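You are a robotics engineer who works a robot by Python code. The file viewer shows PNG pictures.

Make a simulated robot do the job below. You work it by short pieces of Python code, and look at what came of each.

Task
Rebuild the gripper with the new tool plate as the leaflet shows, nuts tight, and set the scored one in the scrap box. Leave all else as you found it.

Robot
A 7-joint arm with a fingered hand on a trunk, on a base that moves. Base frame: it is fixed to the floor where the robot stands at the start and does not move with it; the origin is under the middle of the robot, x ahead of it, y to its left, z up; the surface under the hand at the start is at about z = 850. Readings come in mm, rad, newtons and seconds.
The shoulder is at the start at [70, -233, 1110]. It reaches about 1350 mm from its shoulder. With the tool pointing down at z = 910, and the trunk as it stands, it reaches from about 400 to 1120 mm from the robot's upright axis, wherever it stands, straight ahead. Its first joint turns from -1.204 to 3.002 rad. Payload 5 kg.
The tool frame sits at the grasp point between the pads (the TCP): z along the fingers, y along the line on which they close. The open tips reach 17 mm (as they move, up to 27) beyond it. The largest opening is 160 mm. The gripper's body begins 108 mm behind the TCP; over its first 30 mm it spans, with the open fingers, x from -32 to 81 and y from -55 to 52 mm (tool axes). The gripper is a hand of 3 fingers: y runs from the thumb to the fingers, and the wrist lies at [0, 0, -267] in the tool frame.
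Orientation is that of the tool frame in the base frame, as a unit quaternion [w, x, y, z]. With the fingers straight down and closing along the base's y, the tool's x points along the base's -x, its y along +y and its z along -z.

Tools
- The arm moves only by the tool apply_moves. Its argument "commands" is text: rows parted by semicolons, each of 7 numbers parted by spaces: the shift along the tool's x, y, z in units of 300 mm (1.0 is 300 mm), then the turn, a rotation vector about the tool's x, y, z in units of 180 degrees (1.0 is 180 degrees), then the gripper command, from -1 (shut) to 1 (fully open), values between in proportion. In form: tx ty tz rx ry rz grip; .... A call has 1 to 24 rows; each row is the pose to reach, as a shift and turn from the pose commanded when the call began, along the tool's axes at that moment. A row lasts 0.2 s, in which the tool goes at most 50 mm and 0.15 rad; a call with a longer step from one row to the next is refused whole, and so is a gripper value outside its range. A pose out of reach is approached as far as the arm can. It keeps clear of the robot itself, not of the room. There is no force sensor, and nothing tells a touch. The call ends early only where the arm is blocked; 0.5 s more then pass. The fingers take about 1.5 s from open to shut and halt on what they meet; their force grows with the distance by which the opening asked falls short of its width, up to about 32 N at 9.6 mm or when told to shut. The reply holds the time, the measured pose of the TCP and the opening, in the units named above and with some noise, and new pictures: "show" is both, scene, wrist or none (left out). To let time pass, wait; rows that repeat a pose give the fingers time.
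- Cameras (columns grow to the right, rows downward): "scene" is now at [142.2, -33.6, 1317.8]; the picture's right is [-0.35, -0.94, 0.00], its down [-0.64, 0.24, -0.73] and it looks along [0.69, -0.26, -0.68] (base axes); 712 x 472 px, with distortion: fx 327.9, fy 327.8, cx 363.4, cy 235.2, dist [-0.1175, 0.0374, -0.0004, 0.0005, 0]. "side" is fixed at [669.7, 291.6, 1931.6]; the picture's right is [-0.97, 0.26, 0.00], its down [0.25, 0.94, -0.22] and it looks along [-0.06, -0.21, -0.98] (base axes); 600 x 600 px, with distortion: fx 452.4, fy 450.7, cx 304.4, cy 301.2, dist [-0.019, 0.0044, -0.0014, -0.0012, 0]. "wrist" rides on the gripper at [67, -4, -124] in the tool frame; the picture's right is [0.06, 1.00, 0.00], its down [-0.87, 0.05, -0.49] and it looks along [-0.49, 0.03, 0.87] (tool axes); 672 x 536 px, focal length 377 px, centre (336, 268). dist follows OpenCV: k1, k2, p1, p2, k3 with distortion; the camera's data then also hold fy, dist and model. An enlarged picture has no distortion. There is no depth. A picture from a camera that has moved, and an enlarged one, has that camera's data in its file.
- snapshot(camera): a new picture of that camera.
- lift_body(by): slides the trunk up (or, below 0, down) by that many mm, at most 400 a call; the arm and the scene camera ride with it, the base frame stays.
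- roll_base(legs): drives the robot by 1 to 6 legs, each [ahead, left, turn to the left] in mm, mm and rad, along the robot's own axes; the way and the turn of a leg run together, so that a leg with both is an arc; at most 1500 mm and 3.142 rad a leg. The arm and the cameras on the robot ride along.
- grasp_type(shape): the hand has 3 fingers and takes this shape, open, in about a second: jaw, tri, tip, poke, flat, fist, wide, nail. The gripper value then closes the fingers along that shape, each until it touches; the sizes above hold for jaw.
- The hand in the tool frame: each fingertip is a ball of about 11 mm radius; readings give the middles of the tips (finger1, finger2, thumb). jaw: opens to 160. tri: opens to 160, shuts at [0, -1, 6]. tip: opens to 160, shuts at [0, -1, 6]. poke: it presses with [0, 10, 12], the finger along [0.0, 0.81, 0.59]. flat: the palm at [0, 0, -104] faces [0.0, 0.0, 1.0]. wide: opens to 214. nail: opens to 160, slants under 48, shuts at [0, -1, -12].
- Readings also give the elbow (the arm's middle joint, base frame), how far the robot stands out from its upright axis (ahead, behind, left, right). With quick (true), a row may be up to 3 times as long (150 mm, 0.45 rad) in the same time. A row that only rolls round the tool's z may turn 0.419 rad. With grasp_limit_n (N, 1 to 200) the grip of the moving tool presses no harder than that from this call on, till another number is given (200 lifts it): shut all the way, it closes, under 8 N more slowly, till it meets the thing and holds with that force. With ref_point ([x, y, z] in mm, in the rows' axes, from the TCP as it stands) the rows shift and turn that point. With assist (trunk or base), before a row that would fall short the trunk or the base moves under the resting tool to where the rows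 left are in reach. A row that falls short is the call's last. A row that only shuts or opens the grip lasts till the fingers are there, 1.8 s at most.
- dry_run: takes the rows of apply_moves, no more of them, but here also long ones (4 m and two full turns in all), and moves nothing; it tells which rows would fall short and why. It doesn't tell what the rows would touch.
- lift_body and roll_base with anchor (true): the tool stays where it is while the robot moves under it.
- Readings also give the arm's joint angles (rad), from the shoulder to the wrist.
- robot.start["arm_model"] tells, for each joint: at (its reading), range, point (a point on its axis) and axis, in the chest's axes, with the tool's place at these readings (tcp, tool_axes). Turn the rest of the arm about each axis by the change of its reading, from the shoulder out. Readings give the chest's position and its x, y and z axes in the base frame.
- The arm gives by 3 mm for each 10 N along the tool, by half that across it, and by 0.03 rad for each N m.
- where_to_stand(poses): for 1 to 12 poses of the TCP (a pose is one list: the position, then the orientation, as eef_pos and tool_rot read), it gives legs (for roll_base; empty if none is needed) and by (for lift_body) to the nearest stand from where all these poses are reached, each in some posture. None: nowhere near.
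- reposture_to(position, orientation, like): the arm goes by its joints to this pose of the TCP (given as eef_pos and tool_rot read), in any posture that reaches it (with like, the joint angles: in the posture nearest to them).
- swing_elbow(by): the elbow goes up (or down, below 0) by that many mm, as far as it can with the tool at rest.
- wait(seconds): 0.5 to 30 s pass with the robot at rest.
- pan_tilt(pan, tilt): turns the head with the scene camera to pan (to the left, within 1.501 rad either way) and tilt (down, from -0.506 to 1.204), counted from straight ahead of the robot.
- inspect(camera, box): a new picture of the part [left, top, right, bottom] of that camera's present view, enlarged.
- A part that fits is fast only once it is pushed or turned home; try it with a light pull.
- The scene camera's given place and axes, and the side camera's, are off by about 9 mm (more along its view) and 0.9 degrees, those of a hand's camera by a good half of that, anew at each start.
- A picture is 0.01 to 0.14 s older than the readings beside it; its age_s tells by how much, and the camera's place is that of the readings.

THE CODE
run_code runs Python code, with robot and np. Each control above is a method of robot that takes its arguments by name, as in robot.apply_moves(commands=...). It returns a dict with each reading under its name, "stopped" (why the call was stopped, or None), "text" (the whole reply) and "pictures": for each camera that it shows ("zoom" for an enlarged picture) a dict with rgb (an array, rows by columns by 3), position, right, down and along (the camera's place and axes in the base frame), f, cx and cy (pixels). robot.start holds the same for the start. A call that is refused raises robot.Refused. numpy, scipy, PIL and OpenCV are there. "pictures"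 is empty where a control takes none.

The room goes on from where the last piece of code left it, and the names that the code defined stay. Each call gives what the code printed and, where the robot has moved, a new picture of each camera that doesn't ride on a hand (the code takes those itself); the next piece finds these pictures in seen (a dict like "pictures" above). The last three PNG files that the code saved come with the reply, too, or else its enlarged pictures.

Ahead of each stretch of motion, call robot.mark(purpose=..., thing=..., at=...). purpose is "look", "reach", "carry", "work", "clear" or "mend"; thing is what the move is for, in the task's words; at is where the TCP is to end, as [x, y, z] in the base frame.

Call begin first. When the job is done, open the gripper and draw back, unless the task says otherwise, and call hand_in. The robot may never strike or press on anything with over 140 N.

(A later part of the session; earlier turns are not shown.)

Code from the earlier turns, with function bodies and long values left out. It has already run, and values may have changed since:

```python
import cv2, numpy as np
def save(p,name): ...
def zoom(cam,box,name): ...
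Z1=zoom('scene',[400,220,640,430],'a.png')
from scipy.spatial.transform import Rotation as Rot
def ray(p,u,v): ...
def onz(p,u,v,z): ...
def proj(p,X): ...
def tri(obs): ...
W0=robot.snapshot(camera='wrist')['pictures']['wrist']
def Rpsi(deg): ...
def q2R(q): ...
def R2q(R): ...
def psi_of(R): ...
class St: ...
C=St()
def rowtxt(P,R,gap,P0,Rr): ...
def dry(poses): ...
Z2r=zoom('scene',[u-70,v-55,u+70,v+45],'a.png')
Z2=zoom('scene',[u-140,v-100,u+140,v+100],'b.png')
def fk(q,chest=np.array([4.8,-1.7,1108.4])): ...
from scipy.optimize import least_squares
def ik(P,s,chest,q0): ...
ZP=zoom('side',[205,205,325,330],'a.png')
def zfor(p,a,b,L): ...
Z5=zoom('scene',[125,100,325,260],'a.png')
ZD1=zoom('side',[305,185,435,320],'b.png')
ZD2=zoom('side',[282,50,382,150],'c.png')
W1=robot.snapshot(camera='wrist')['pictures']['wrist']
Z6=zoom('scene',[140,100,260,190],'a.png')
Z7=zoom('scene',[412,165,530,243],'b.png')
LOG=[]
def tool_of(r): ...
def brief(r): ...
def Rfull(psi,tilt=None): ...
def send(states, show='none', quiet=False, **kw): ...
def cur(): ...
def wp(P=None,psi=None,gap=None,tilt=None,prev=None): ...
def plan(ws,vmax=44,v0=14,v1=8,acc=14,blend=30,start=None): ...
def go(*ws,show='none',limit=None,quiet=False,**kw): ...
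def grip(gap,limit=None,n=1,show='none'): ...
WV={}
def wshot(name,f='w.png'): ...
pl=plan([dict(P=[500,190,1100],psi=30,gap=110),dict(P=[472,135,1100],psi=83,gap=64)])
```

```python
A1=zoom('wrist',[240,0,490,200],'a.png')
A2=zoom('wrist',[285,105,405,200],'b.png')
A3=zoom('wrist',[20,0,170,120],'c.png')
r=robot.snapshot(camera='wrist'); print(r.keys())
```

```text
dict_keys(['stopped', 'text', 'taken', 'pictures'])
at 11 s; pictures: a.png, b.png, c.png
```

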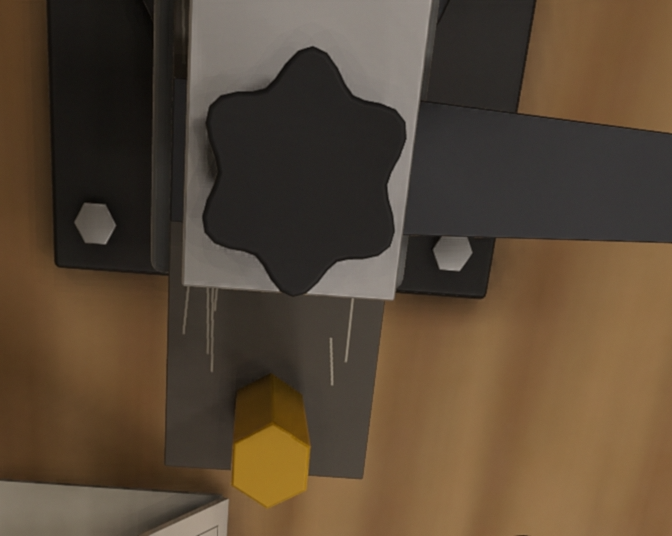

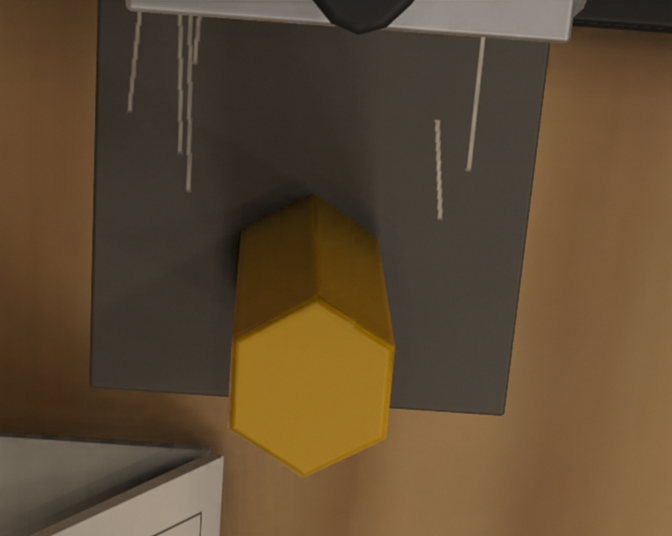

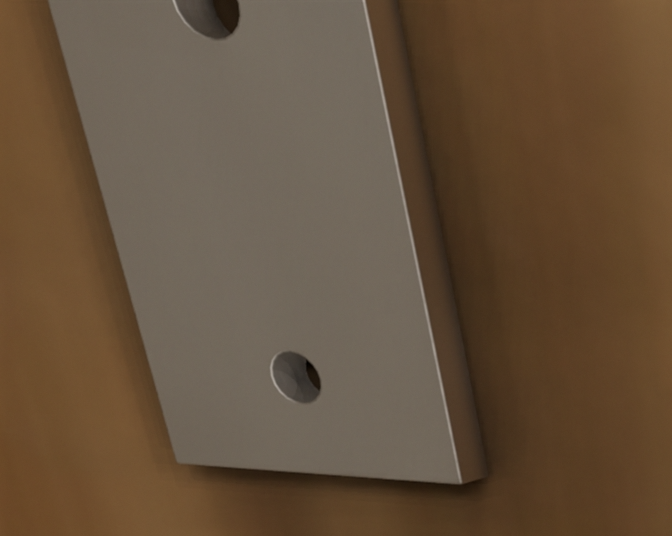

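```python
OBS=[]
def add(p,cam,sig=1.5,**pts):
    for n,(u,v) in pts.items(): OBS.append((p,cam,n,float(u),float(v),sig))
k=672/220
add(W0,'wrist',0.7,pinL=(285/k,80/k),boltBL=(459/k,341/k),oBL=(558/k,289/k),nhL=(172,286))
add(A1,'wrist',boltBL=(95,223),boltFL=(452,253),bBL=(183,284),bFL=(394,299),nutL=(302.3,175.3))
add(A2,'wrist',2,pinL=(311.9,388.4),oBL=(90,386),oFL=(504,414))
add(A3,'wrist',2,nhL=(296,377),nBL=(177,462),nFL=(461,484))
add(Z5,'scene',boltFL=(242,428),boltFR=(513,403),pinL=(96,195),pinR=(536,164),oFL=(97,303),oFR=(581,266),oBR=(580,210),nhR=(601,147.5),nsR=(529,152),nBR=(622,129),nFR=(623,167))
add(Z6,'scene',2.5,nutL=(135,168),nutR=(547,141),bFL=(88,279),bFR=(628,245),bBR=(640,178))
add(Z7,'scene',2,r1=(266.5,218),r2=(431,204.5))
add(ZD1,'side',boltBR=(112,229),boltBL=(155,518),boltFL=(369,491),pinR=(236,48),pinL=(314,514),nutR=(269,118),nutL=(310,361),oBR=(164,70),oFR=(271,58),bBL=(268,418),bFL=(350,409),bBR=(216,105))
add(ZD2,'side',r1=(311,343),r2=(292,228.5))
add(ZP,'side',nhR=(267,81),nsR=(280,191),nsL=(305.5,412),nhL=(319.5,530),nBR=(210,57),nFR=(317,44),nFL=(380,557),nBL=(267,571))
add(Z2,'scene',pinL=(119,213),pinR=(541,174),nutL=(202,133),nutR=(430,117),oFL=(116,307),oFR=(572,265),boltFR=(496,385),bFL=(171,191),bFR=(470,167),nhR=(528,111),nhL=(266,132))
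add(Z1,'scene',pinL=(146,63),pinR=(562,265),nutL=(252,42),nutR=(474,142),oFR=(538,368),nhR=(540,171),bFL=(197,74),bFR=(492,210))
add(Z2r,'scene',2,r1=(381,250))
CAL={c:np.zeros(6) for c in ('wrist','scene','side')}
def corr(p,cam,c=None,e=None):
    c=CAL[cam] if c is None else c
    if e is not None: c=c+e
    M=np.stack([p['right'],p['down'],p['along']],1)
    U,_,Vt=np.linalg.svd(M);M=U@Vt
    M2=M@Rot.from_rotvec(c[3:]).as_matrix()
    q={k:v for k,v in p.items() if k!='rgb'}; q['position']=np.array(p['position'])+M@c[:3]; q['right'],q['down'],q['along']=M2.T
    return q
PT={}
SAMEZ=[['pinL','pinR'],['nutL','nutR'],['boltBL','boltFL','boltFR','boltBR'],['oBL','oFL','oFR','oBR'],['bBL','bFL','bFR','bBR'],['r1','r2'],['nhL','nsL','nsR','nhR','nBL','nFL','nFR','nBR']]
FIX=[]  # (picture, cam, xyz, u, v, sig): points of known place
EXTRA=[]
def bundle(verbose=True):
    names=sorted({o[2] for o in OBS}); cams=list(CAL)
    keyf=lambda p:tuple(np.round(p['position'],1))
    keys=sorted({keyf(o[0]) for o in OBS if o[1]!='side'})
    for n in names:
        if n not in PT:
            ob=[(corr(o[0],o[1]),o[3],o[4]) for o in OBS if o[2]==n]
            PT[n]=tri(ob)[0] if len({keyf(o[0]) for o in ob})>1 else onz(*ob[0],900)
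    x0=np.r_[np.concatenate([CAL[c] for c in cams]),np.concatenate([PT[n] for n in names]),np.zeros(6*len(keys))]
    groups={}
    for o in OBS: groups.setdefault(id(o[0]),[]).append(o)
    nP=18+3*len(names)
    def f(x,det=False):
        cal={c:x[6*i:6*i+6] for i,c in enumerate(cams)}; P={n:x[18+3*i:21+3*i] for i,n in enumerate(names)}
        E={k:x[nP+6*i:nP+6*i+6] for i,k in enumerate(keys)}
        res=[];d=[]
        for g in groups.values():
            p,cam=g[0][:2]; q=corr(p,cam,cal[cam],E.get(keyf(p)))
            uv=np.atleast_2d(proj(q,[P[o[2]] for o in g])); e=(uv-np.array([o[3:5] for o in g]))/np.array([o[5] for o in g])[:,None]
            res.append(e.ravel()); d+=[(cam,o[2],ee) for o,ee in zip(g,e)]
        for p,cam,X,u,v,sg in FIX:
            e=(proj(corr(p,cam,cal[cam]),X)-[u,v])/sg; res.append(e); d.append((cam,'fix',e))
        for c in cams:
            s=0.55 if c=='wrist' else 1
            res+= [cal[c][:3]/(6*s),cal[c][3:]/(0.01*s)]
        for k in keys: res+=[E[k][:3]/0.4,E[k][3:]/0.001]
        for g in SAMEZ:
            z=np.array([P[n][2] for n in g if n in P])
            if len(z): res.append((z-z.mean())/0.2)
        for fn in EXTRA: res.append(np.atleast_1d(fn(P)))
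        return d if det else np.concatenate(res)
    o=least_squares(f,x0,x_scale='jac',loss='soft_l1',f_scale=2,max_nfev=40)
    x=o.x
    for i,c in enumerate(cams): CAL[c]=x[6*i:6*i+6].copy()
    cov=np.linalg.pinv(o.jac.T@o.jac); sd=np.sqrt(np.diag(cov))
    for i,n in enumerate(names):
        PT[n]=x[18+3*i:21+3*i].copy()
        if verbose: print(n,PT[n],sd[18+3*i:21+3*i])
    for i,c in enumerate(cams): print(c,CAL[c][:3],np.degrees(CAL[c][3:]),sd[6*i:6*i+3])
    print('rms',np.sqrt(np.mean(o.fun**2)),'big',[(a,b,e.round(1)) for a,b,e in f(x,True) if np.abs(e).max()>2.5])
bundle()
F1=zoom('wrist',[390,190,500,320],'a.png')
F2=zoom('wrist',[180,205,280,295],'b.png')
rA=C.last
P_,R_=tool_of(rA)
for t in rA['fingertips']: print(proj(corr(F1,'wrist'),P_+R_@np.array(t)),proj(corr(F2,'wrist'),P_+R_@np.array(t)))
```

```text
bBL [ 478.58   84.7  1024.18] [0.68 0.65 3.39]
bBR [ 458.14  -73.74 1024.15] [1.1  0.96 3.39]
bFL [ 439.59   89.65 1024.18] [0.74 0.66 3.39]
bFR [ 420.    -68.57 1024.16] [1.29 0.88 3.39]
boltBL [518.83  84.19 854.24] [0.71 0.77 3.65]
boltBR [497.01 -84.13 854.24] [1.29 1.29 3.65]
boltFL [400.23 100.21 854.23] [0.87 0.85 3.65]
boltFR [378.66 -68.69 854.24] [1.35 1.06 3.65]
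nBL [718.53  89.25 852.95] [1.1  0.91 3.71]
nBR [ 683.13 -187.71  852.94] [1.53 1.36 3.71]
nFL [661.84  96.76 852.95] [0.94 0.84 3.71]
nFR [ 626.29 -180.33  852.94] [1.45 1.29 3.71]
nhL [687.9   75.36 852.94] [0.99 0.83 3.71]
nhR [ 657.37 -166.61  852.98] [1.43 1.22 3.71]
nsL [680.37  13.97 852.95] [1.25 1.17 3.71]
nsR [ 665.08 -105.06  852.97] [1.37 1.2  3.71]
nutL [ 456.7    67.55 1047.24] [0.73 0.67 3.38]
nutR [ 440.65  -51.2  1047.2 ] [1.08 0.84 3.38]
oBL [494.91 142.4  939.19] [0.61 0.62 3.46]
oBR [ 459.35 -134.43  939.16] [1.22 1.1  3.47]
oFL [438.28 149.6  939.25] [0.74 0.71 3.46]
oFR [ 403.31 -126.86  939.22] [1.14 1.   3.47]
pinL [464.35 128.68 993.59] [0.64 0.61 3.39]
pinR [ 433.06 -113.4   993.65] [1.08 0.91 3.39]
r1 [ 381.61 -436.76  856.12] [1.7  1.9  3.81]
r2 [ 374.05 -496.08  856.11] [1.87 2.08 3.81]
wrist [ 2.09 -3.1  -4.37] [-0.52  0.1  -0.08] [0.91 1.71 2.87]
scene [ 0.46 10.03 -4.21] [-0.05  0.77  0.21] [1.39 2.87 2.31]
side [0.2  0.05 2.4 ] [-0.07  0.58 -0.38] [3.63 2.7  3.53]
rms 0.5956571195225911 big [('scene', 'nutR', array([0.2, 3.3])), ('scene', 'oFR', array([-0.8,  3.2]))]
[338.72 176.95] [1620.34  166.27]
[280.8  454.81] [1536.69  567.61]
[-581.53  278.19] [291.13 312.51]
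at 11 s; pictures: a.png, b.png
```

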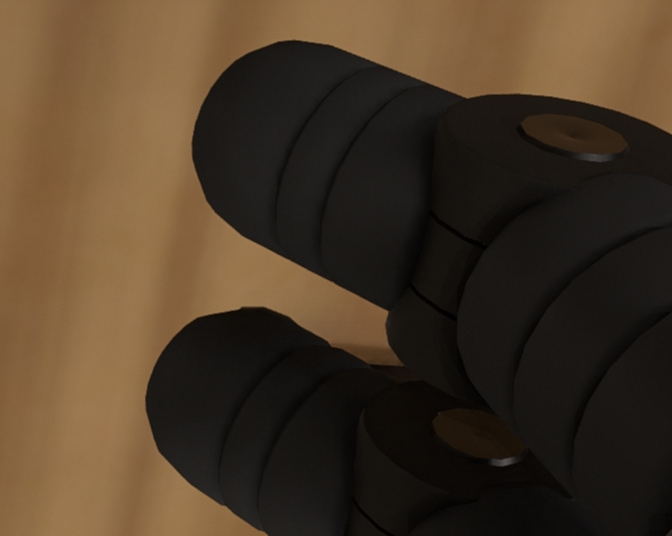

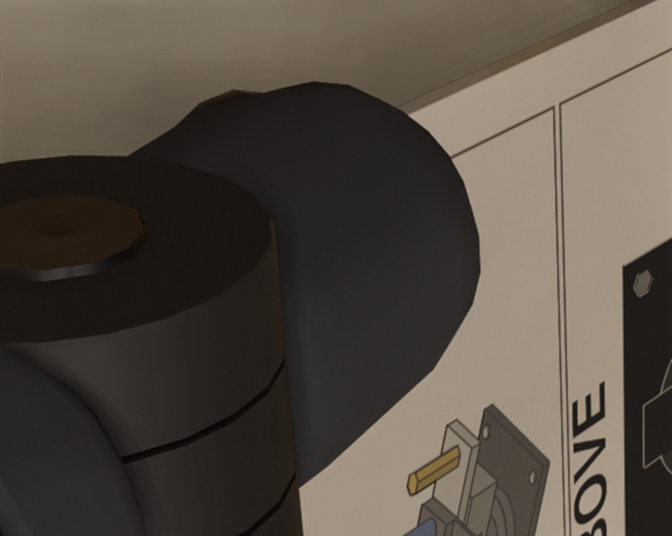

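```python
C.P=np.array(C.last['eef_pos'],float)
r=go(dict(P=[464.4,128.7,1030],psi=82.7,gap=50))
wshot('B','a.png')
pB=WV['B']; u,v=proj(corr(pB,'wrist'),PT['pinL'])
B1=zoom('wrist',[u-110,v-110,u+110,v+66],'b.png')
print({n:proj(corr(B1,'wrist'),PT[n]).round(1) for n in ['pinL','oBL','oFL','bBL','bFL']})
```

```text
t 12.6 P [ 464.   130.1 1031.7] err [-0.4  1.4  1.7] psi 82.94 tilt [0.25 0.07] gap 50.2 tips [[15.2, 34.8, 5.2], [-14.9, 34.6, 5.8], [0.7, -35.6, 3.7]] q [2.445, -0.075, -2.049, 1.7, -0.887, 0.791, 0.398] stopped None
{'pinL': array([336.1, 337.6]), 'oBL': array([191.7, 300.3]), 'oFL': array([472.9, 318.2]), 'bBL': array([181.7,  92.5]), 'bFL': array([529.6, 116.6])}
at 13 s; pictures: scene, side, a.png, b.png
```

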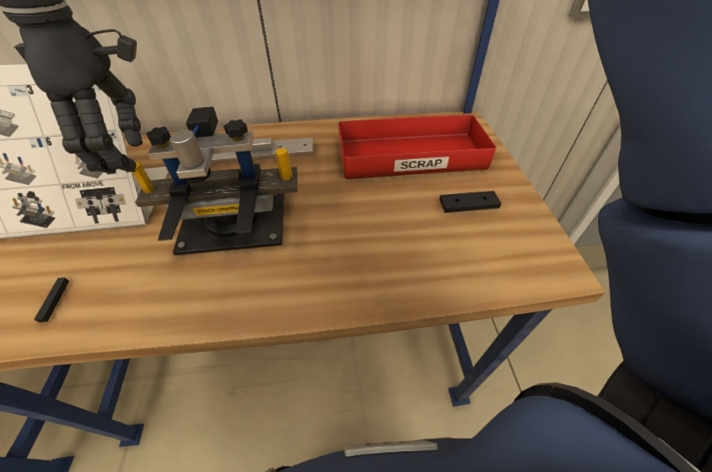

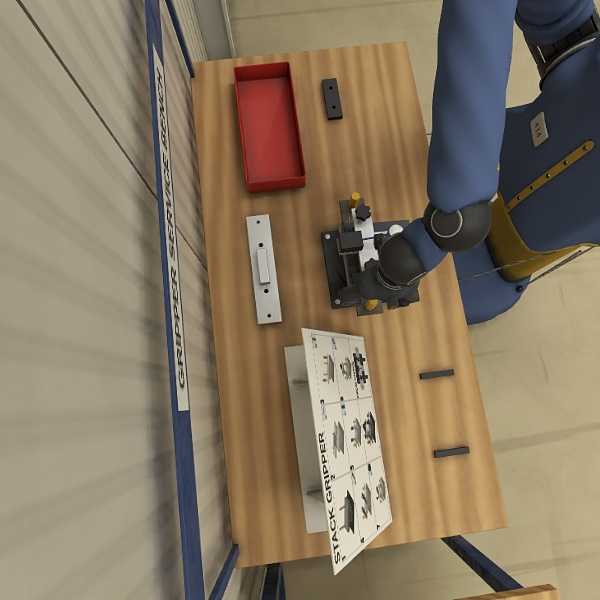

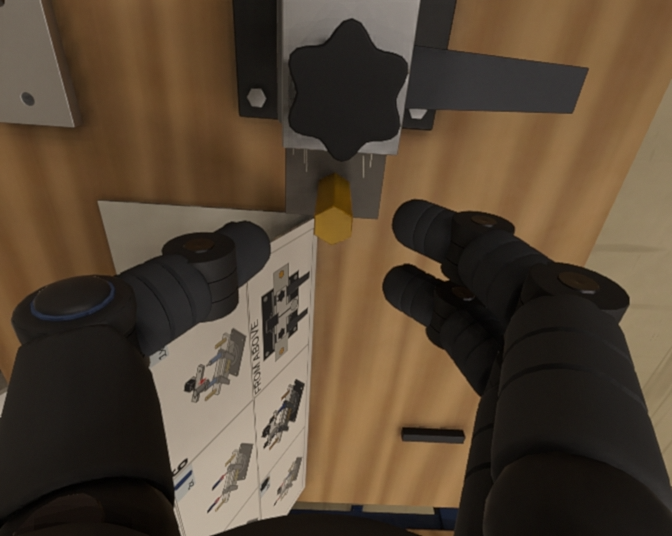

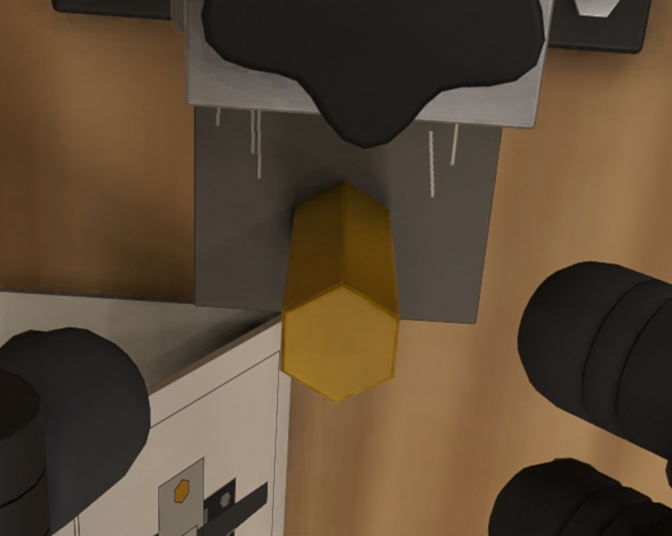

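```python
add(B1,'wrist',1.5,pinL=(340,345),oBL=(195,305),oFL=(476,323),bBL=(188,104),bFL=(534,127))
add(pB,'wrist',0.8,boltBL=(257,97),nhL=(27.5,99),nutL=(347.3,93.2))
P_,R_=tool_of(rA)
tips=np.array(rA['fingertips'])
FIX[:]=[(F1,'wrist',P_+R_@(tips[0]+[0,-2.2,1.6]),300,146,14),(F1,'wrist',P_+R_@(tips[1]+[0,-2.2,1.6]),247,408,14),(F2,'wrist',P_+R_@(tips[2]+[0,2.2,1.6]),308,253,20)]
EXTRA[:]=[lambda P:(P['nhL'][2]-861)/4]
bundle()
ZS=zoom('scene',[60,90,210,210],'a.png')
```

```text
bBL [ 478.26   85.26 1029.73] [0.53 0.56 1.72]
bBR [ 458.03  -73.   1029.69] [1.02 0.89 1.72]
bFL [ 439.5    90.12 1029.71] [0.59 0.58 1.71]
bFR [ 419.88  -67.95 1029.7 ] [1.2  0.83 1.72]
boltBL [518.38  84.64 860.05] [0.6  0.67 1.98]
boltBR [496.71 -83.42 860.04] [1.24 1.22 1.98]
boltFL [400.1  100.65 860.04] [0.75 0.79 1.97]
boltFR [378.75 -68.11 860.04] [1.28 1.01 1.98]
nBL [717.47  89.74 859.06] [1.   0.83 1.92]
nBR [ 682.45 -186.46  859.06] [1.47 1.24 1.92]
nFL [660.96  97.22 859.07] [0.85 0.76 1.92]
nFR [ 625.76 -179.16  859.06] [1.39 1.18 1.92]
nhL [686.99  75.9  859.07] [0.89 0.74 1.91]
nhR [ 656.74 -165.43  859.1 ] [1.37 1.11 1.92]
nsL [679.54  14.7  859.07] [1.18 1.1  1.92]
nsR [ 664.38 -104.03  859.09] [1.3  1.11 1.92]
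nutL [ 456.37   67.85 1052.64] [0.59 0.6  1.74]
nutR [ 440.57  -50.56 1052.6 ] [0.99 0.78 1.75]
oBL [494.6 142.7 944.8] [0.49 0.55 1.74]
oBR [ 459.24 -133.61  944.78] [1.15 1.03 1.75]
oFL [438.1  149.91 944.85] [0.58 0.63 1.74]
oFR [ 403.37 -126.15  944.84] [1.07 0.94 1.75]
pinL [464.13 129.05 999.11] [0.5  0.54 1.67]
pinR [ 433.02 -112.68  999.18] [1.   0.85 1.69]
r1 [ 381.92 -435.28  862.16] [1.62 1.8  2.15]
r2 [ 374.37 -494.52  862.15] [1.79 1.98 2.16]
wrist [ 2.09 -0.82 -8.6 ] [-0.56  0.11 -0.06] [0.72 0.83 1.56]
scene [ 0.28  6.36 -7.55] [-0.04  0.72  0.16] [1.37 1.89 1.42]
side [ 0.88 -0.18 -0.49] [-0.03  0.58 -0.43] [3.53 2.62 2.89]
rms 0.6157671867840387 big [('scene', 'nutR', array([0.2, 3.3])), ('scene', 'oFR', array([-0.8,  3.1]))]
at 13 s; pictures: a.png
```

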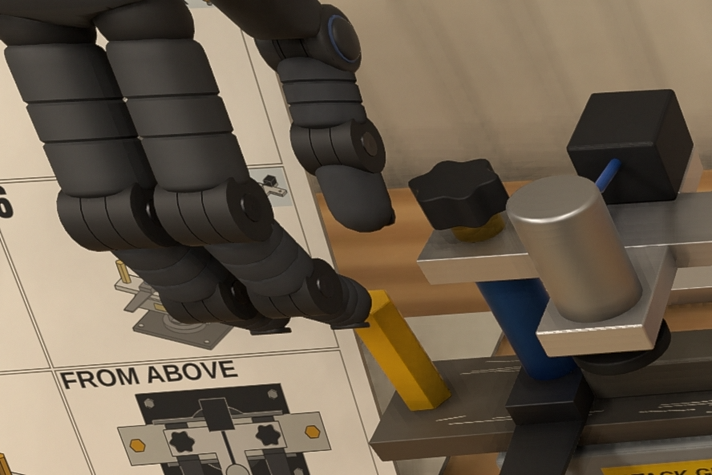

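```python
r=go(dict(P=[466.8,127.8,984],psi=82.6,gap=36))
wshot('C','a.png')
```

```text
t 13.7 P [467.7 127.9 983.2] err [ 0.9  0.1 -0.8] psi 82.94 tilt [0.25 0.07] gap 36.4 tips [[15.1, 28.4, 5.5], [-15.2, 28.1, 5.9], [-0.6, -29.6, 5.0]] q [2.384, -0.079, -2.061, 1.728, -0.874, 0.712, 0.414] stopped None
at 14 s; pictures: scene, side, a.png
```

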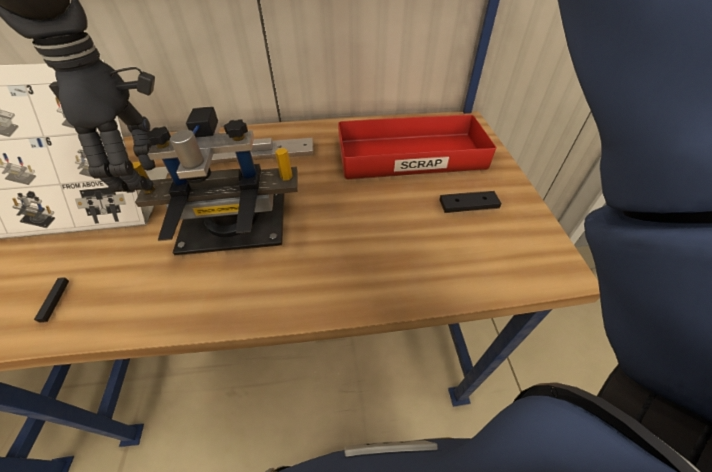

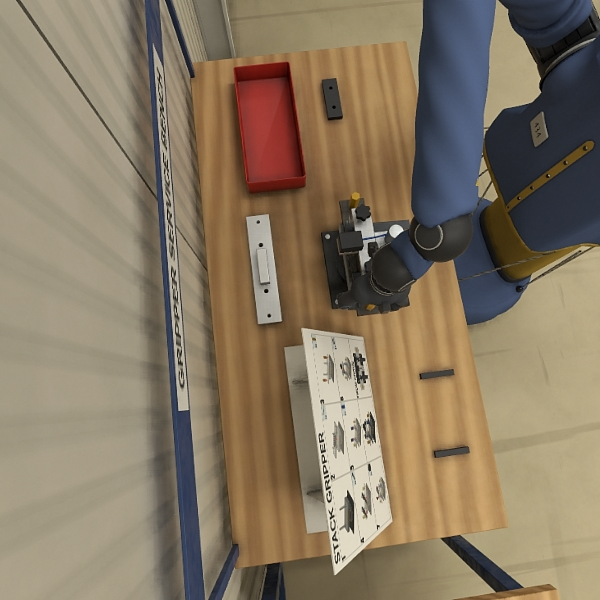

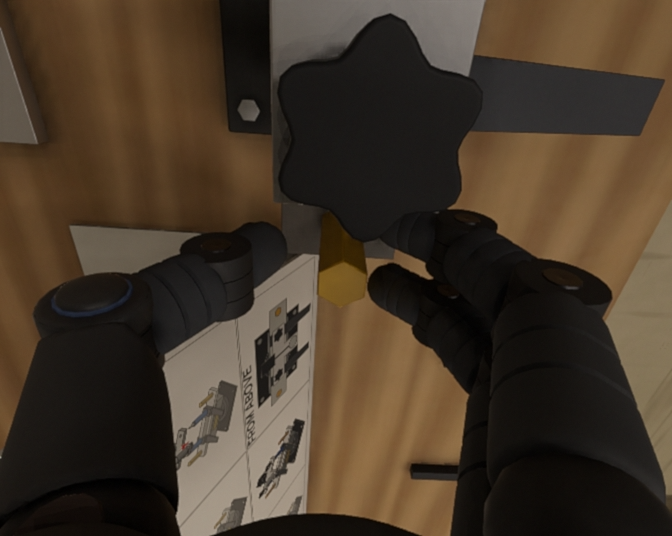

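```python
r=grip(0,limit=14)
p=wshot('D','a.png')
D_=zoom('wrist',[260,190,420,318],'b.png')
print(proj(corr(D_,'wrist'),PT['pinL']))
```

```text
t 15.4 P [467.5 127.9 983.7] err [ 0.7  0.1 -0.3] psi 82.94 tilt [0.25 0.07] gap 7.3 tips [[14.7, 13.8, 7.1], [-15.4, 17.9, 5.7], [-0.6, -15.7, 5.5]] q [2.386, -0.079, -2.061, 1.728, -0.874, 0.714, 0.414] stopped None
[333.14 395.11]
at 16 s; pictures: scene, side, a.png, b.png
```

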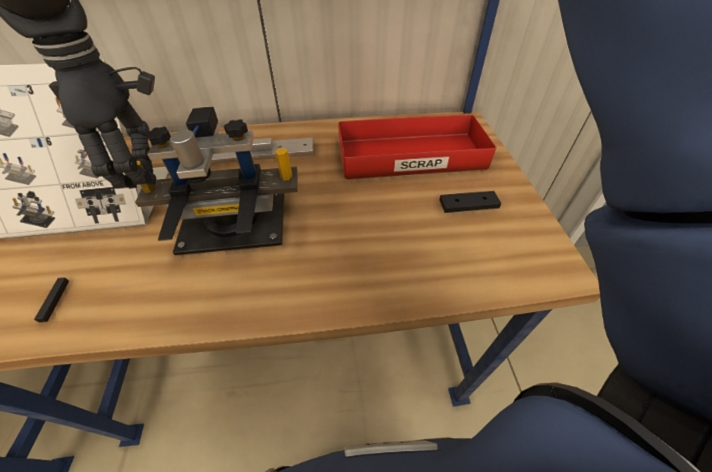

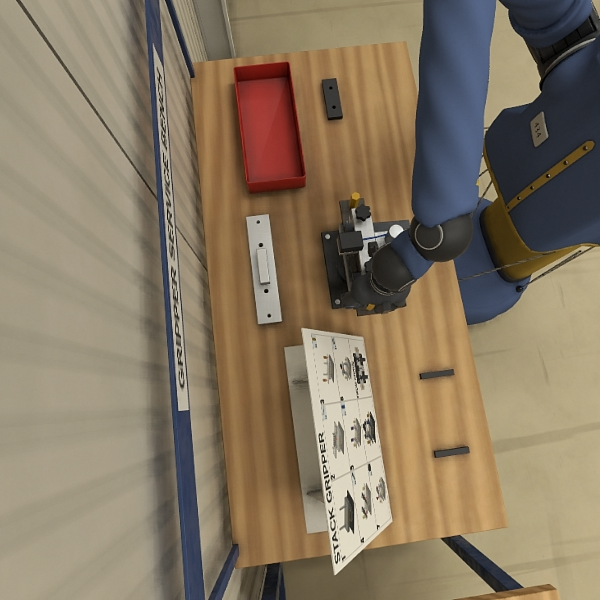

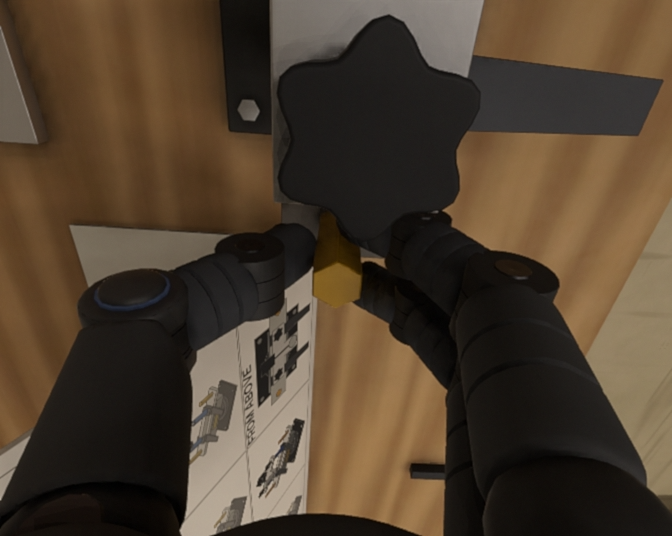

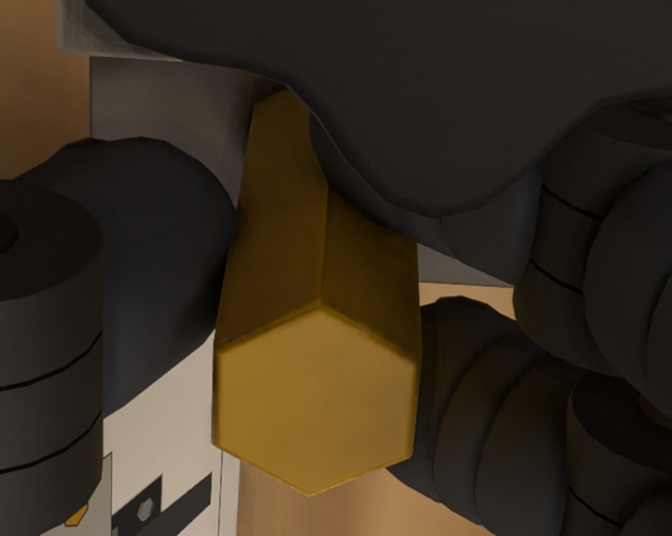

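```python
robot.mark(purpose='work',thing='left pin',at=[467,128,992])
P0=C.P.copy()
r=go(dict(P=P0+[0,0,8]),v0=3,v1=3,vmax=4)
p=wshot('E','a.png')
E_=zoom('wrist',[260,190,420,318],'b.png')
ZS=zoom('scene',[95,135,195,215],'c.png')
```

```text
t 16.7 P [467.4 129.9 991.2] err [ 0.6  2.1 -0.8] psi 82.94 tilt [0.25 0.07] gap 7.5 tips [[15.1, 11.2, 6.1], [-15.1, 15.7, 5.3], [0.2, -14.1, 4.4]] q [2.4, -0.08, -2.065, 1.721, -0.867, 0.73, 0.415] stopped None
at 17 s; pictures: scene, side, a.png, b.png, c.png
```

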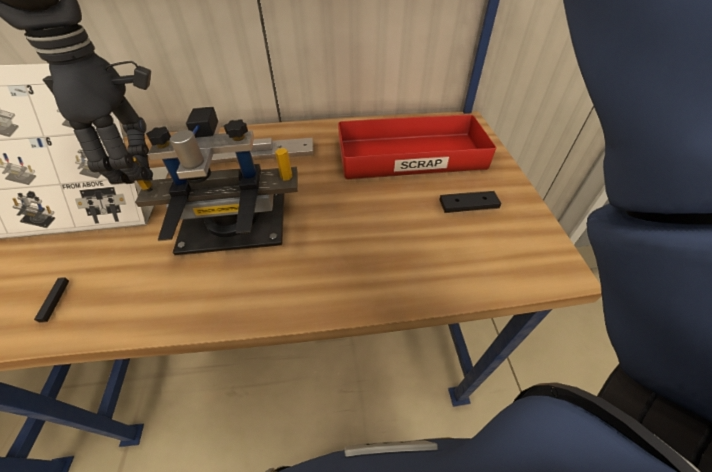

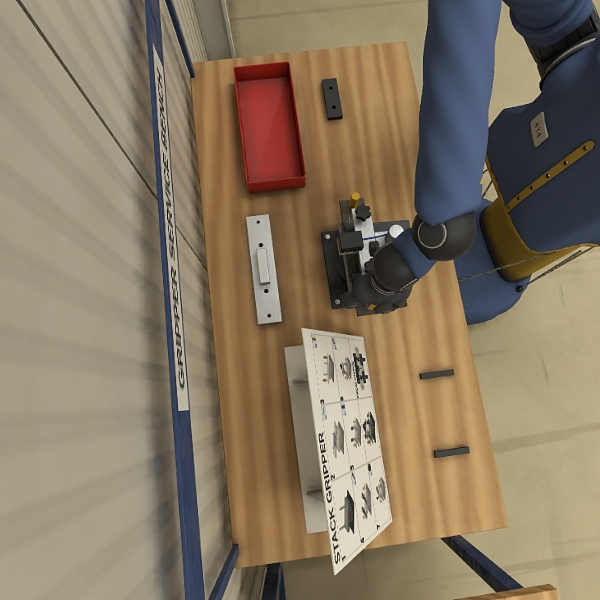

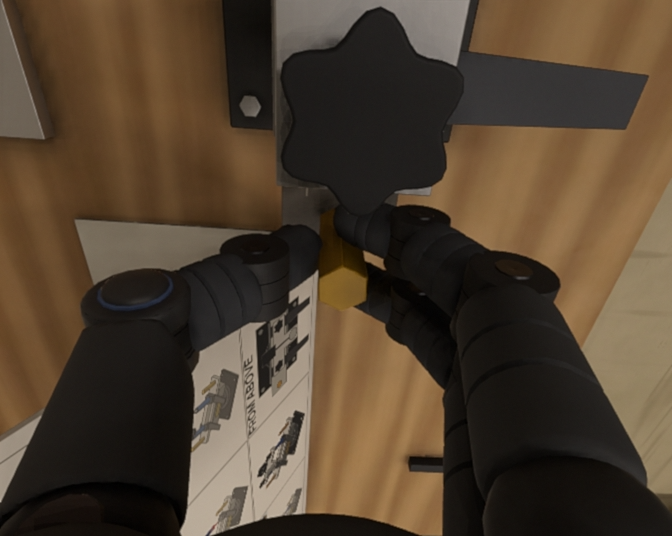

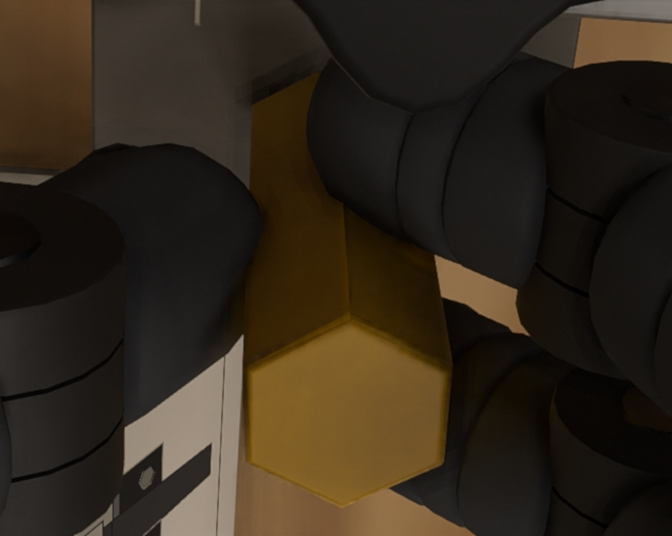

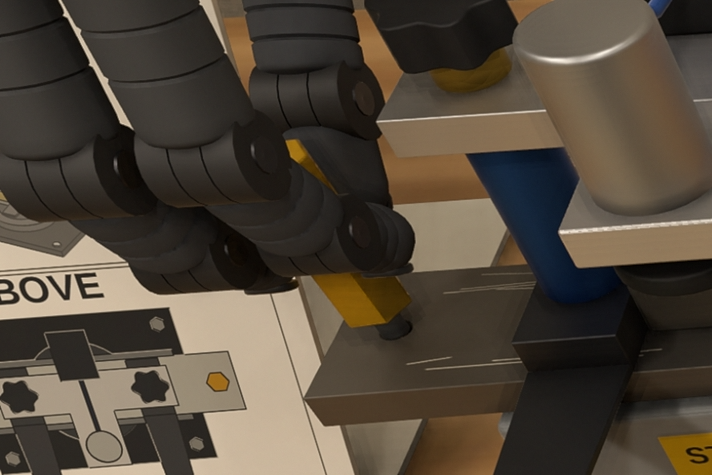

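```python
robot.mark(purpose='carry',thing='left pin',at=[379,-494,902])
r=go(dict(P=[467,128,1010]),dict(P=[455,128,1160]),dict(P=[410,-150,1150]),dict(P=[379,-493,1010]),dict(P=[379,-493,935]),v0=6,blend=70)
p=wshot('F','a.png')
F_=zoom('wrist',[240,130,440,330],'b.png')
S=robot.snapshot(camera='scene')['pictures']['scene']; u,v=proj(corr(S,'scene'),PT['r2'])
ZS=zoom('scene',[u-60,v-55,u+50,v+20],'c.png')
```

```text
t 21.9 P [ 380.4 -495.7  933.4] err [ 1.4 -2.7 -1.6] psi 82.46 tilt [0.17 0.15] gap 6.5 tips [[15.1, 11.2, 6.1], [-15.3, 15.4, 5.0], [0.2, -14.1, 4.4]] q [2.62, 1.014, -2.436, 2.286, -1.321, 0.421, -0.344] stopped None
at 22 s; pictures: scene, side, a.png, b.png, c.png
```

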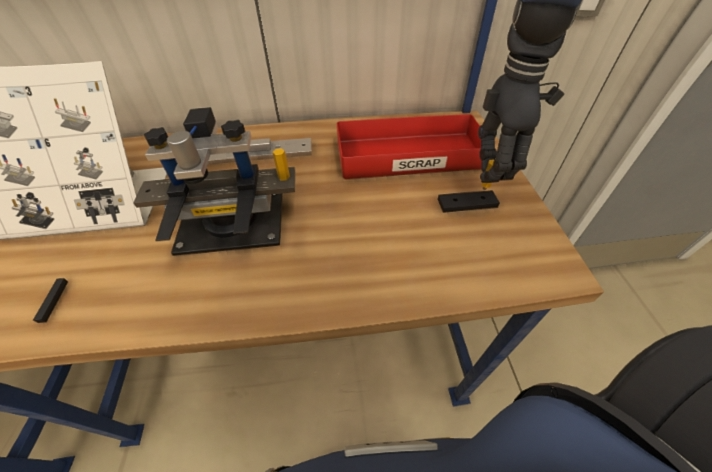

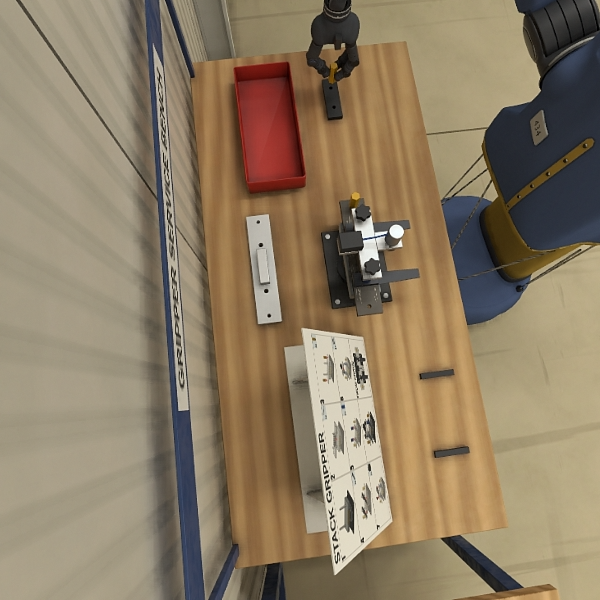

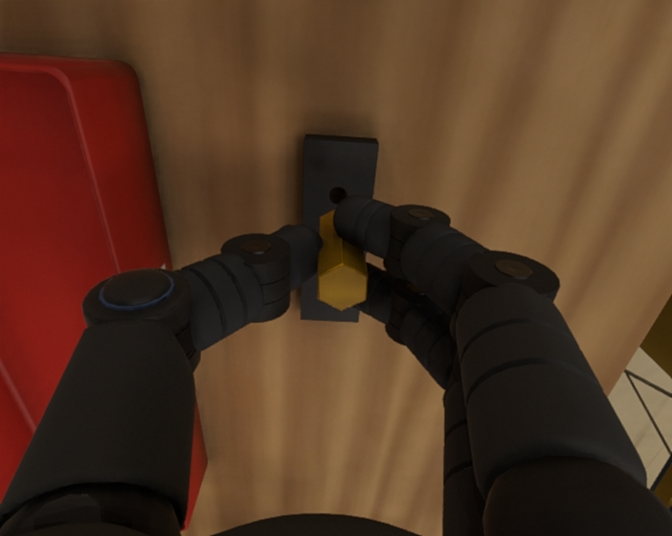

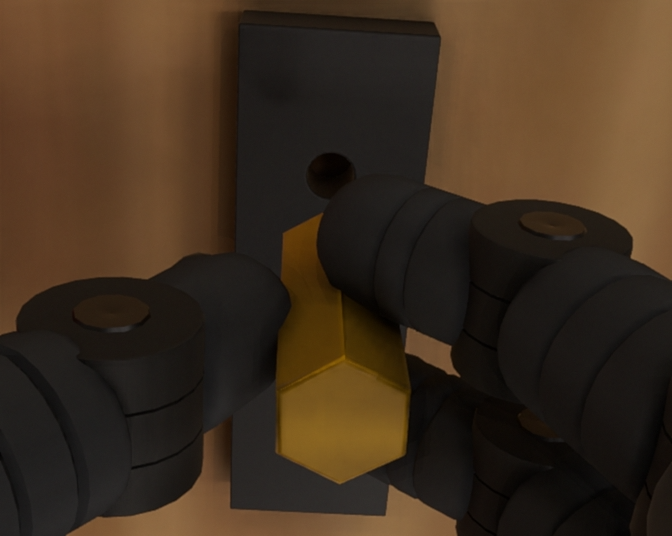

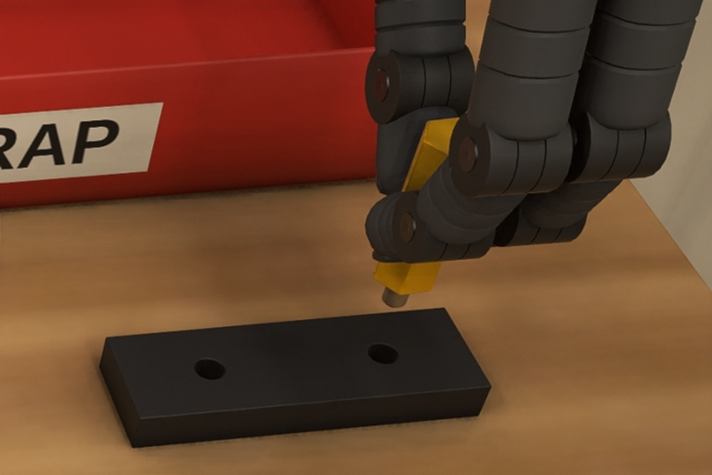

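```python
G1=zoom('side',[292,40,372,120],'a.png')
G2=zoom('scene',[424,150,542,228],'b.png')
print(proj(corr(G1,'side'),[PT['r1'],PT['r2']]),proj(corr(G2,'scene'),[PT['r1'],PT['r2']]),proj(corr(F_,'wrist'),[PT['r1'],PT['r2']]))
```

```text
[[313.53 502.51]
 [289.99 360.09]] [[181.14 306.03]
 [343.86 291.54]] [[325.11 424.26]
 [342.1  185.77]]
at 22 s; pictures: a.png, b.png
```

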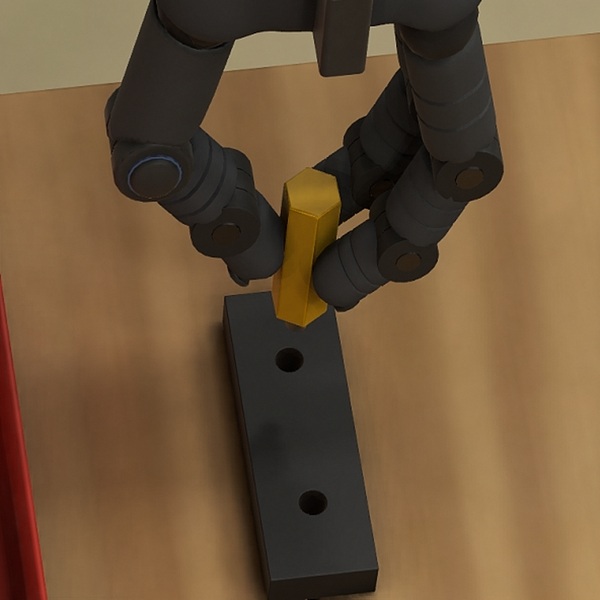

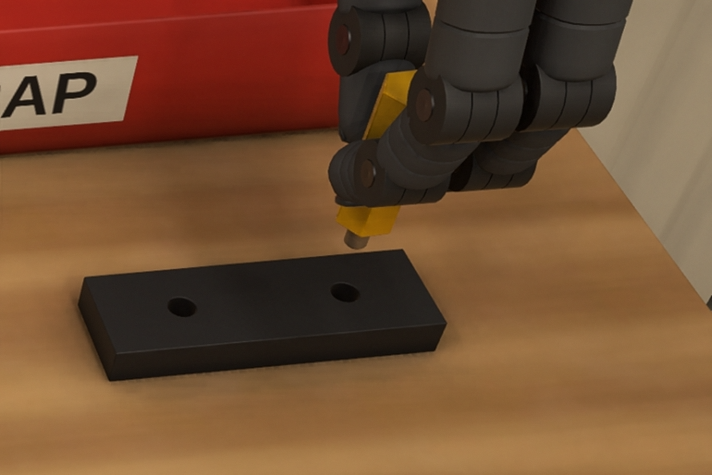

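```python
add(F_,'wrist',1.5,r2=(331,175.5))
add(G1,'side',1.5,r1=(313,502.5),r2=(289.5,360))
add(G2,'scene',1.5,r1=(181.5,307),r2=(345,292))
bundle(False); print(PT['r1'],PT['r2'],PT['pinL'],PT['pinR'])
def shiftcam(p,cam,X,uv):
    q=corr(p,cam); d=np.array(uv)-proj(q,X); q['cx']=q['cx']+d[0]; q['cy']=q['cy']+d[1]; return q
def fitpose(obs,t0,yaw0,prior=None):
    # obs: (camera, model point, (u,v), sig); pose: t, rotvec(small tilt x,y), yaw
    def RR(x): return Rot.from_rotvec([x[3],x[4],0]).as_matrix()@Rot.from_euler('z',x[5]).as_matrix()
    def f(x):
        R=RR(x); e=[(proj(q,x[:3]+R@np.array(m,float))-uv)/s for q,m,uv,s in obs]
        if prior: e.append(np.atleast_1d(prior(x)))
        return np.concatenate(e)
    o=least_squares(f,np.r_[t0,0,0,np.radians(yaw0)],x_scale='jac')
    sd=np.sqrt(np.diag(np.linalg.pinv(o.jac.T@o.jac)))
    print('t',o.x[:3],'tilt',np.degrees(o.x[3:5]),'yaw %.2f'%np.degrees(o.x[5]),'sd',sd[:3],np.degrees(sd[3:]),'res',o.fun.round(1))
    return o.x[:3],RR(o.x)
rh=9/np.cos(np.pi/6)
def hexv(k,z): a=np.radians(-90+60*k); return [rh*np.cos(a),rh*np.sin(a),z]   # k=0 toward -y, k=1 toward +x/-y ...
qw=shiftcam(F_,'wrist',PT['r2'],(331,175.5)); qd=shiftcam(G1,'side',PT['r2'],(289.5,360)); qs=shiftcam(G2,'scene',PT['r2'],(345,292))
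H=54.5
obs=[(qw,hexv(k,H),uv,2) for k,uv in zip([0,5,4,3,2,1],[(344,356),(410,392),(407,455),(340,484),(276,450),(277,387)])]+[(qw,hexv(1,0),(283,233),2)]
obs+=[(qd,hexv(k,H),uv,1.5) for k,uv in zip([0,5,4,3,2,1],[(309,166),(337,177),(340,205),(317,219),(288,209),(284,181)])]+[(qd,hexv(2,0),(277,318),1.5),(qd,hexv(3,0),(303,327),1.5),(qd,hexv(4,0),(327,311),1.5)]
t,R=fitpose(obs,[375,-495,895],-7)
for L in (6,8,10,12): print(L,proj(qs,t+R@[0,0,-L]),t+R@[0,0,-L])
print([proj(qs,t+R@hexv(k,0)).round() for k in range(6)])
P_,R_=tool_of(C.last); print('in tool',R_.T@(t-P_),R_.T@R[:,2])
```

```text
wrist [ 2.02 -0.76 -8.82] [-0.55  0.15 -0.15] [0.72 0.83 1.56]
scene [ 0.84  6.19 -7.72] [-0.01  0.68  0.11] [1.29 1.86 1.33]
side [ 3.03  0.38 -1.22] [-0.01  0.45 -0.59] [3.12 2.48 2.72]
rms 0.5975145538967364 big [('scene', 'nutR', array([0.2, 3.2])), ('scene', 'oFR', array([-0.7,  3.1]))]
[ 383.7  -436.86  861.09] [ 376.37 -496.45  861.07] [464.21 128.97 999.29] [ 433.7  -112.96  999.35]
t [ 376.36 -492.86  895.29] tilt [-0.34 -0.65] yaw -5.78 sd [0.23 0.28 0.17] [0.33 0.26 0.55] res [ 1.2 -0.1  1.  -0.3 -0.5  0.1 -0.2  0.1 -0.   1.2 -0.1  0.6  0.9 -1.7 -1.6  0.2 -1.3 -0.5  0.1 -1.8 -0.1 -0.4  0.2 -0.4 -0.5  0.9 -0.6  0.5  0.3  0.9 -0.8
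  1.2]
6 [358.77 232.62] [ 376.43 -492.89  889.29]
8 [357.1  237.03] [ 376.45 -492.9   887.29]
10 [355.43 241.41] [ 376.48 -492.91  885.29]
12 [353.77 245.77] [ 376.5  -492.93  883.29]
[array([393., 216.]), array([368., 201.]), array([339., 204.]), array([335., 222.]), array([360., 238.]), array([389., 235.])]
in tool [-2.19  4.26 38.13] [-0.01  0.02 -1.  ]
at 22 s; pictures: none, as the robot has not moved
```

```python
pin_in=R_.T@(t-P_); pin_ax=R_.T@R[:,2]
r=go(dict(P=C.P+[0,-3.5,-21]),v0=8,v1=4,acc=6)
P_,R_=tool_of(r); print('peg',P_+R_@(pin_in-10*pin_ax),'hole',PT['r2'])
G1=zoom('side',[307,62,357,112],'a.png')
G2=zoom('scene',[440,165,520,218],'b.png')
```

```text
t 23.0 P [ 379.5 -496.   914.3] err [0.5 0.5 0.3] psi 82.46 tilt [0.25 0.06] gap 6.5 tips [[15.1, 11.2, 6.1], [-15.3, 15.4, 5.0], [0.2, -14.1, 4.4]] q [2.555, 1.044, -2.391, 2.293, -1.34, 0.377, -0.34] stopped None
peg [ 375.65 -493.15  866.19] hole [ 376.37 -496.45  861.07]
at 23 s; pictures: scene, side, a.png, b.png
```

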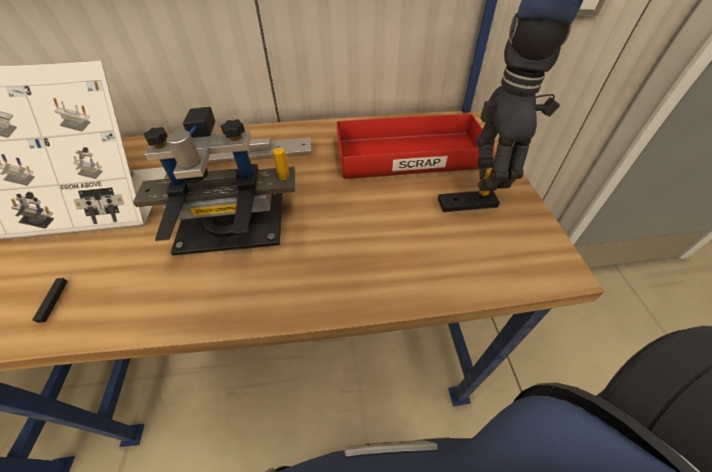

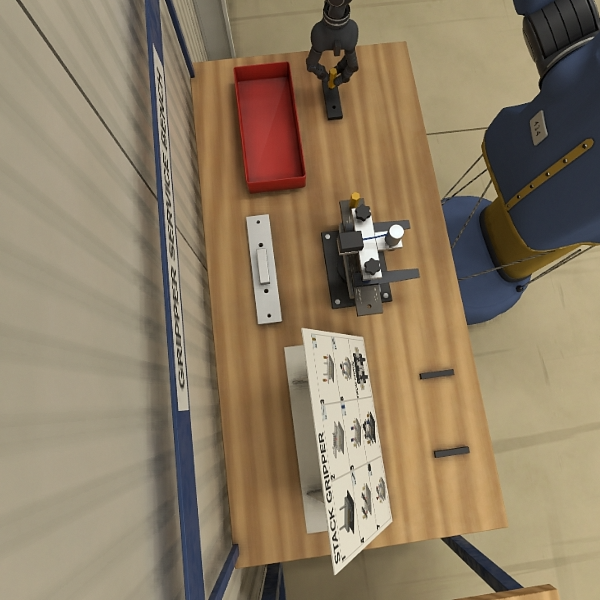

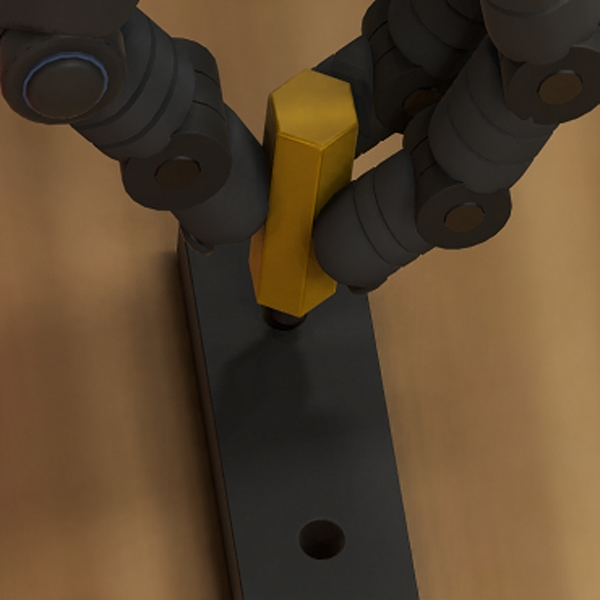

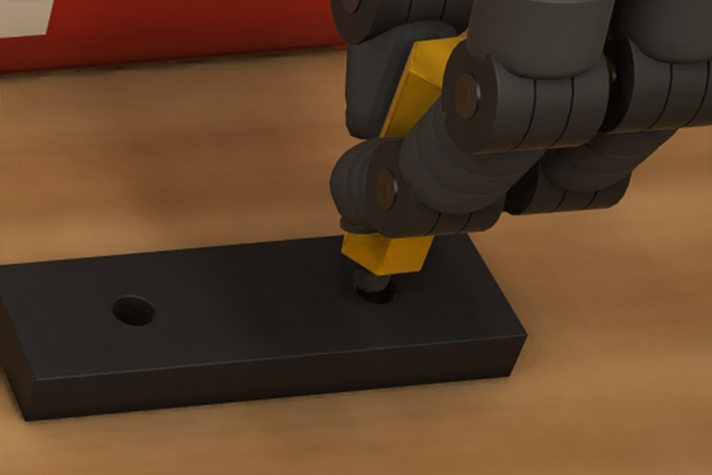

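```python
def camM(p):
    M=np.stack([p['right'],p['down'],p['along']],1);U,_,Vt=np.linalg.svd(M);return U@Vt
for nm,p,(Pc,ps,g,e,q,tp) in [('A',WV['A'],LOG[0]),('B',WV['B'],LOG[1]),('C',WV['C'],LOG[2]),('D',WV['D'],LOG[3]),('E',WV['E'],LOG[4]),('F',WV['F'],LOG[-2])]:
    R=q2R(q); print(nm,R.T@(p['position']-np.array(e)),np.degrees(Rot.from_matrix(R.T@camM(p)).as_rotvec()))
for i in range(3):
    p=robot.snapshot(camera='wrist')['pictures']['wrist']; P_,R_=tool_of(C.last); print(p['position'],R_.T@(p['position']-P_),np.degrees(Rot.from_matrix(R_.T@camM(p)).as_rotvec()))
print(len(LOG))
```

```text
A [  68.06   -5.06 -123.39] [-23.47 -22.27  84.33]
B [  66.78   -4.8  -123.09] [-23.47 -22.25  84.34]
C [  67.08   -4.03 -123.79] [-23.44 -22.2   84.4 ]
D [  67.18   -4.04 -123.69] [-23.45 -22.2   84.38]
E [  67.72   -4.51 -125.29] [-23.34 -22.24  84.32]
F [  66.57   -4.05 -124.09] [-23.52 -22.18  84.33]
[ 374.6 -564.7 1035.5] [  68.25   -3.95 -121.49] [-23.57 -22.08  84.39]
[ 374.6 -564.7 1035.5] [  68.25   -3.95 -121.49] [-23.57 -22.08  84.39]
[ 374.6 -564.7 1035.5] [  68.25   -3.95 -121.49] [-23.57 -22.08  84.39]
7
at 23 s; pictures: none, as the robot has not moved
```

```python
import time
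TC=np.array([67.1,-4.05,-123.7]); RC=Rot.from_rotvec(np.radians([-23.47,-22.2,84.36])).as_matrix()
def toolpose(p):
    R=camM(p)@RC.T; return np.array(p['position'])-R@TC,R
def meas(sleep=0.6,f=None,say=True):
    time.sleep(sleep); p=robot.snapshot(camera='wrist')['pictures']['wrist']; P,R=toolpose(p); C.pic=p; C.mP=P; C.mR=R
    if f: save(p,f)
    if say: print('meas',P,'err',P-C.P,'psi %.2f'%psi_of(R),'tilt',np.degrees(Rot.from_matrix(R@Rpsi(psi_of(R)).T).as_rotvec())[:2])
    return P,R
P_,R_=toolpose(F_); pin_in=R_.T@(t-P_); pin_ax=R_.T@R[:,2] if False else pin_ax; print(pin_in,pin_ax)
P_,R_=meas(0); peg=P_+R_@(pin_in-10*pin_ax); print(peg,PT['r2']-peg)
P0=C.P.copy()
r=send([wp(P0+[0.6,-1.9,-0.5]),wp(P0+[0.6,-1.9,-2]),wp(P0+[0.6,-1.9,-5]),wp(P0+[0.6,-1.9,-9]),wp(P0+[0.6,-1.9,-12.5])])
P_,R_=meas(f='c.png'); print('base',P_+R_@pin_in)
G1=zoom('side',[307,62,357,112],'a.png')
G2=zoom('scene',[440,165,520,218],'b.png')
```

```text
[-1.61  4.11 38.54] [-0.01  0.02 -1.  ]
meas [ 378.94 -497.11  912.08] err [-0.06 -0.61 -1.92] psi 82.47 tilt [0.25 0.2 ]
[ 375.05 -494.86  863.55] [ 1.32 -1.59 -2.49]
t 24.4 P [ 379.9 -498.1  901.4] err [ 0.3  0.3 -0.1] psi 82.46 tilt [0.17 0.15] gap 6.5 tips [[15.1, 11.2, 6.1], [-15.3, 15.4, 5.0], [0.2, -14.1, 4.4]] q [2.534, 1.051, -2.396, 2.292, -1.333, 0.354, -0.344] stopped None
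meas [ 379.9  -499.22  901.32] err [ 0.3  -0.82 -0.18] psi 82.54 tilt [0.29 0.32]
base [ 375.83 -496.9   862.8 ]
at 24 s; pictures: scene, side, c.png, a.png, b.png
```

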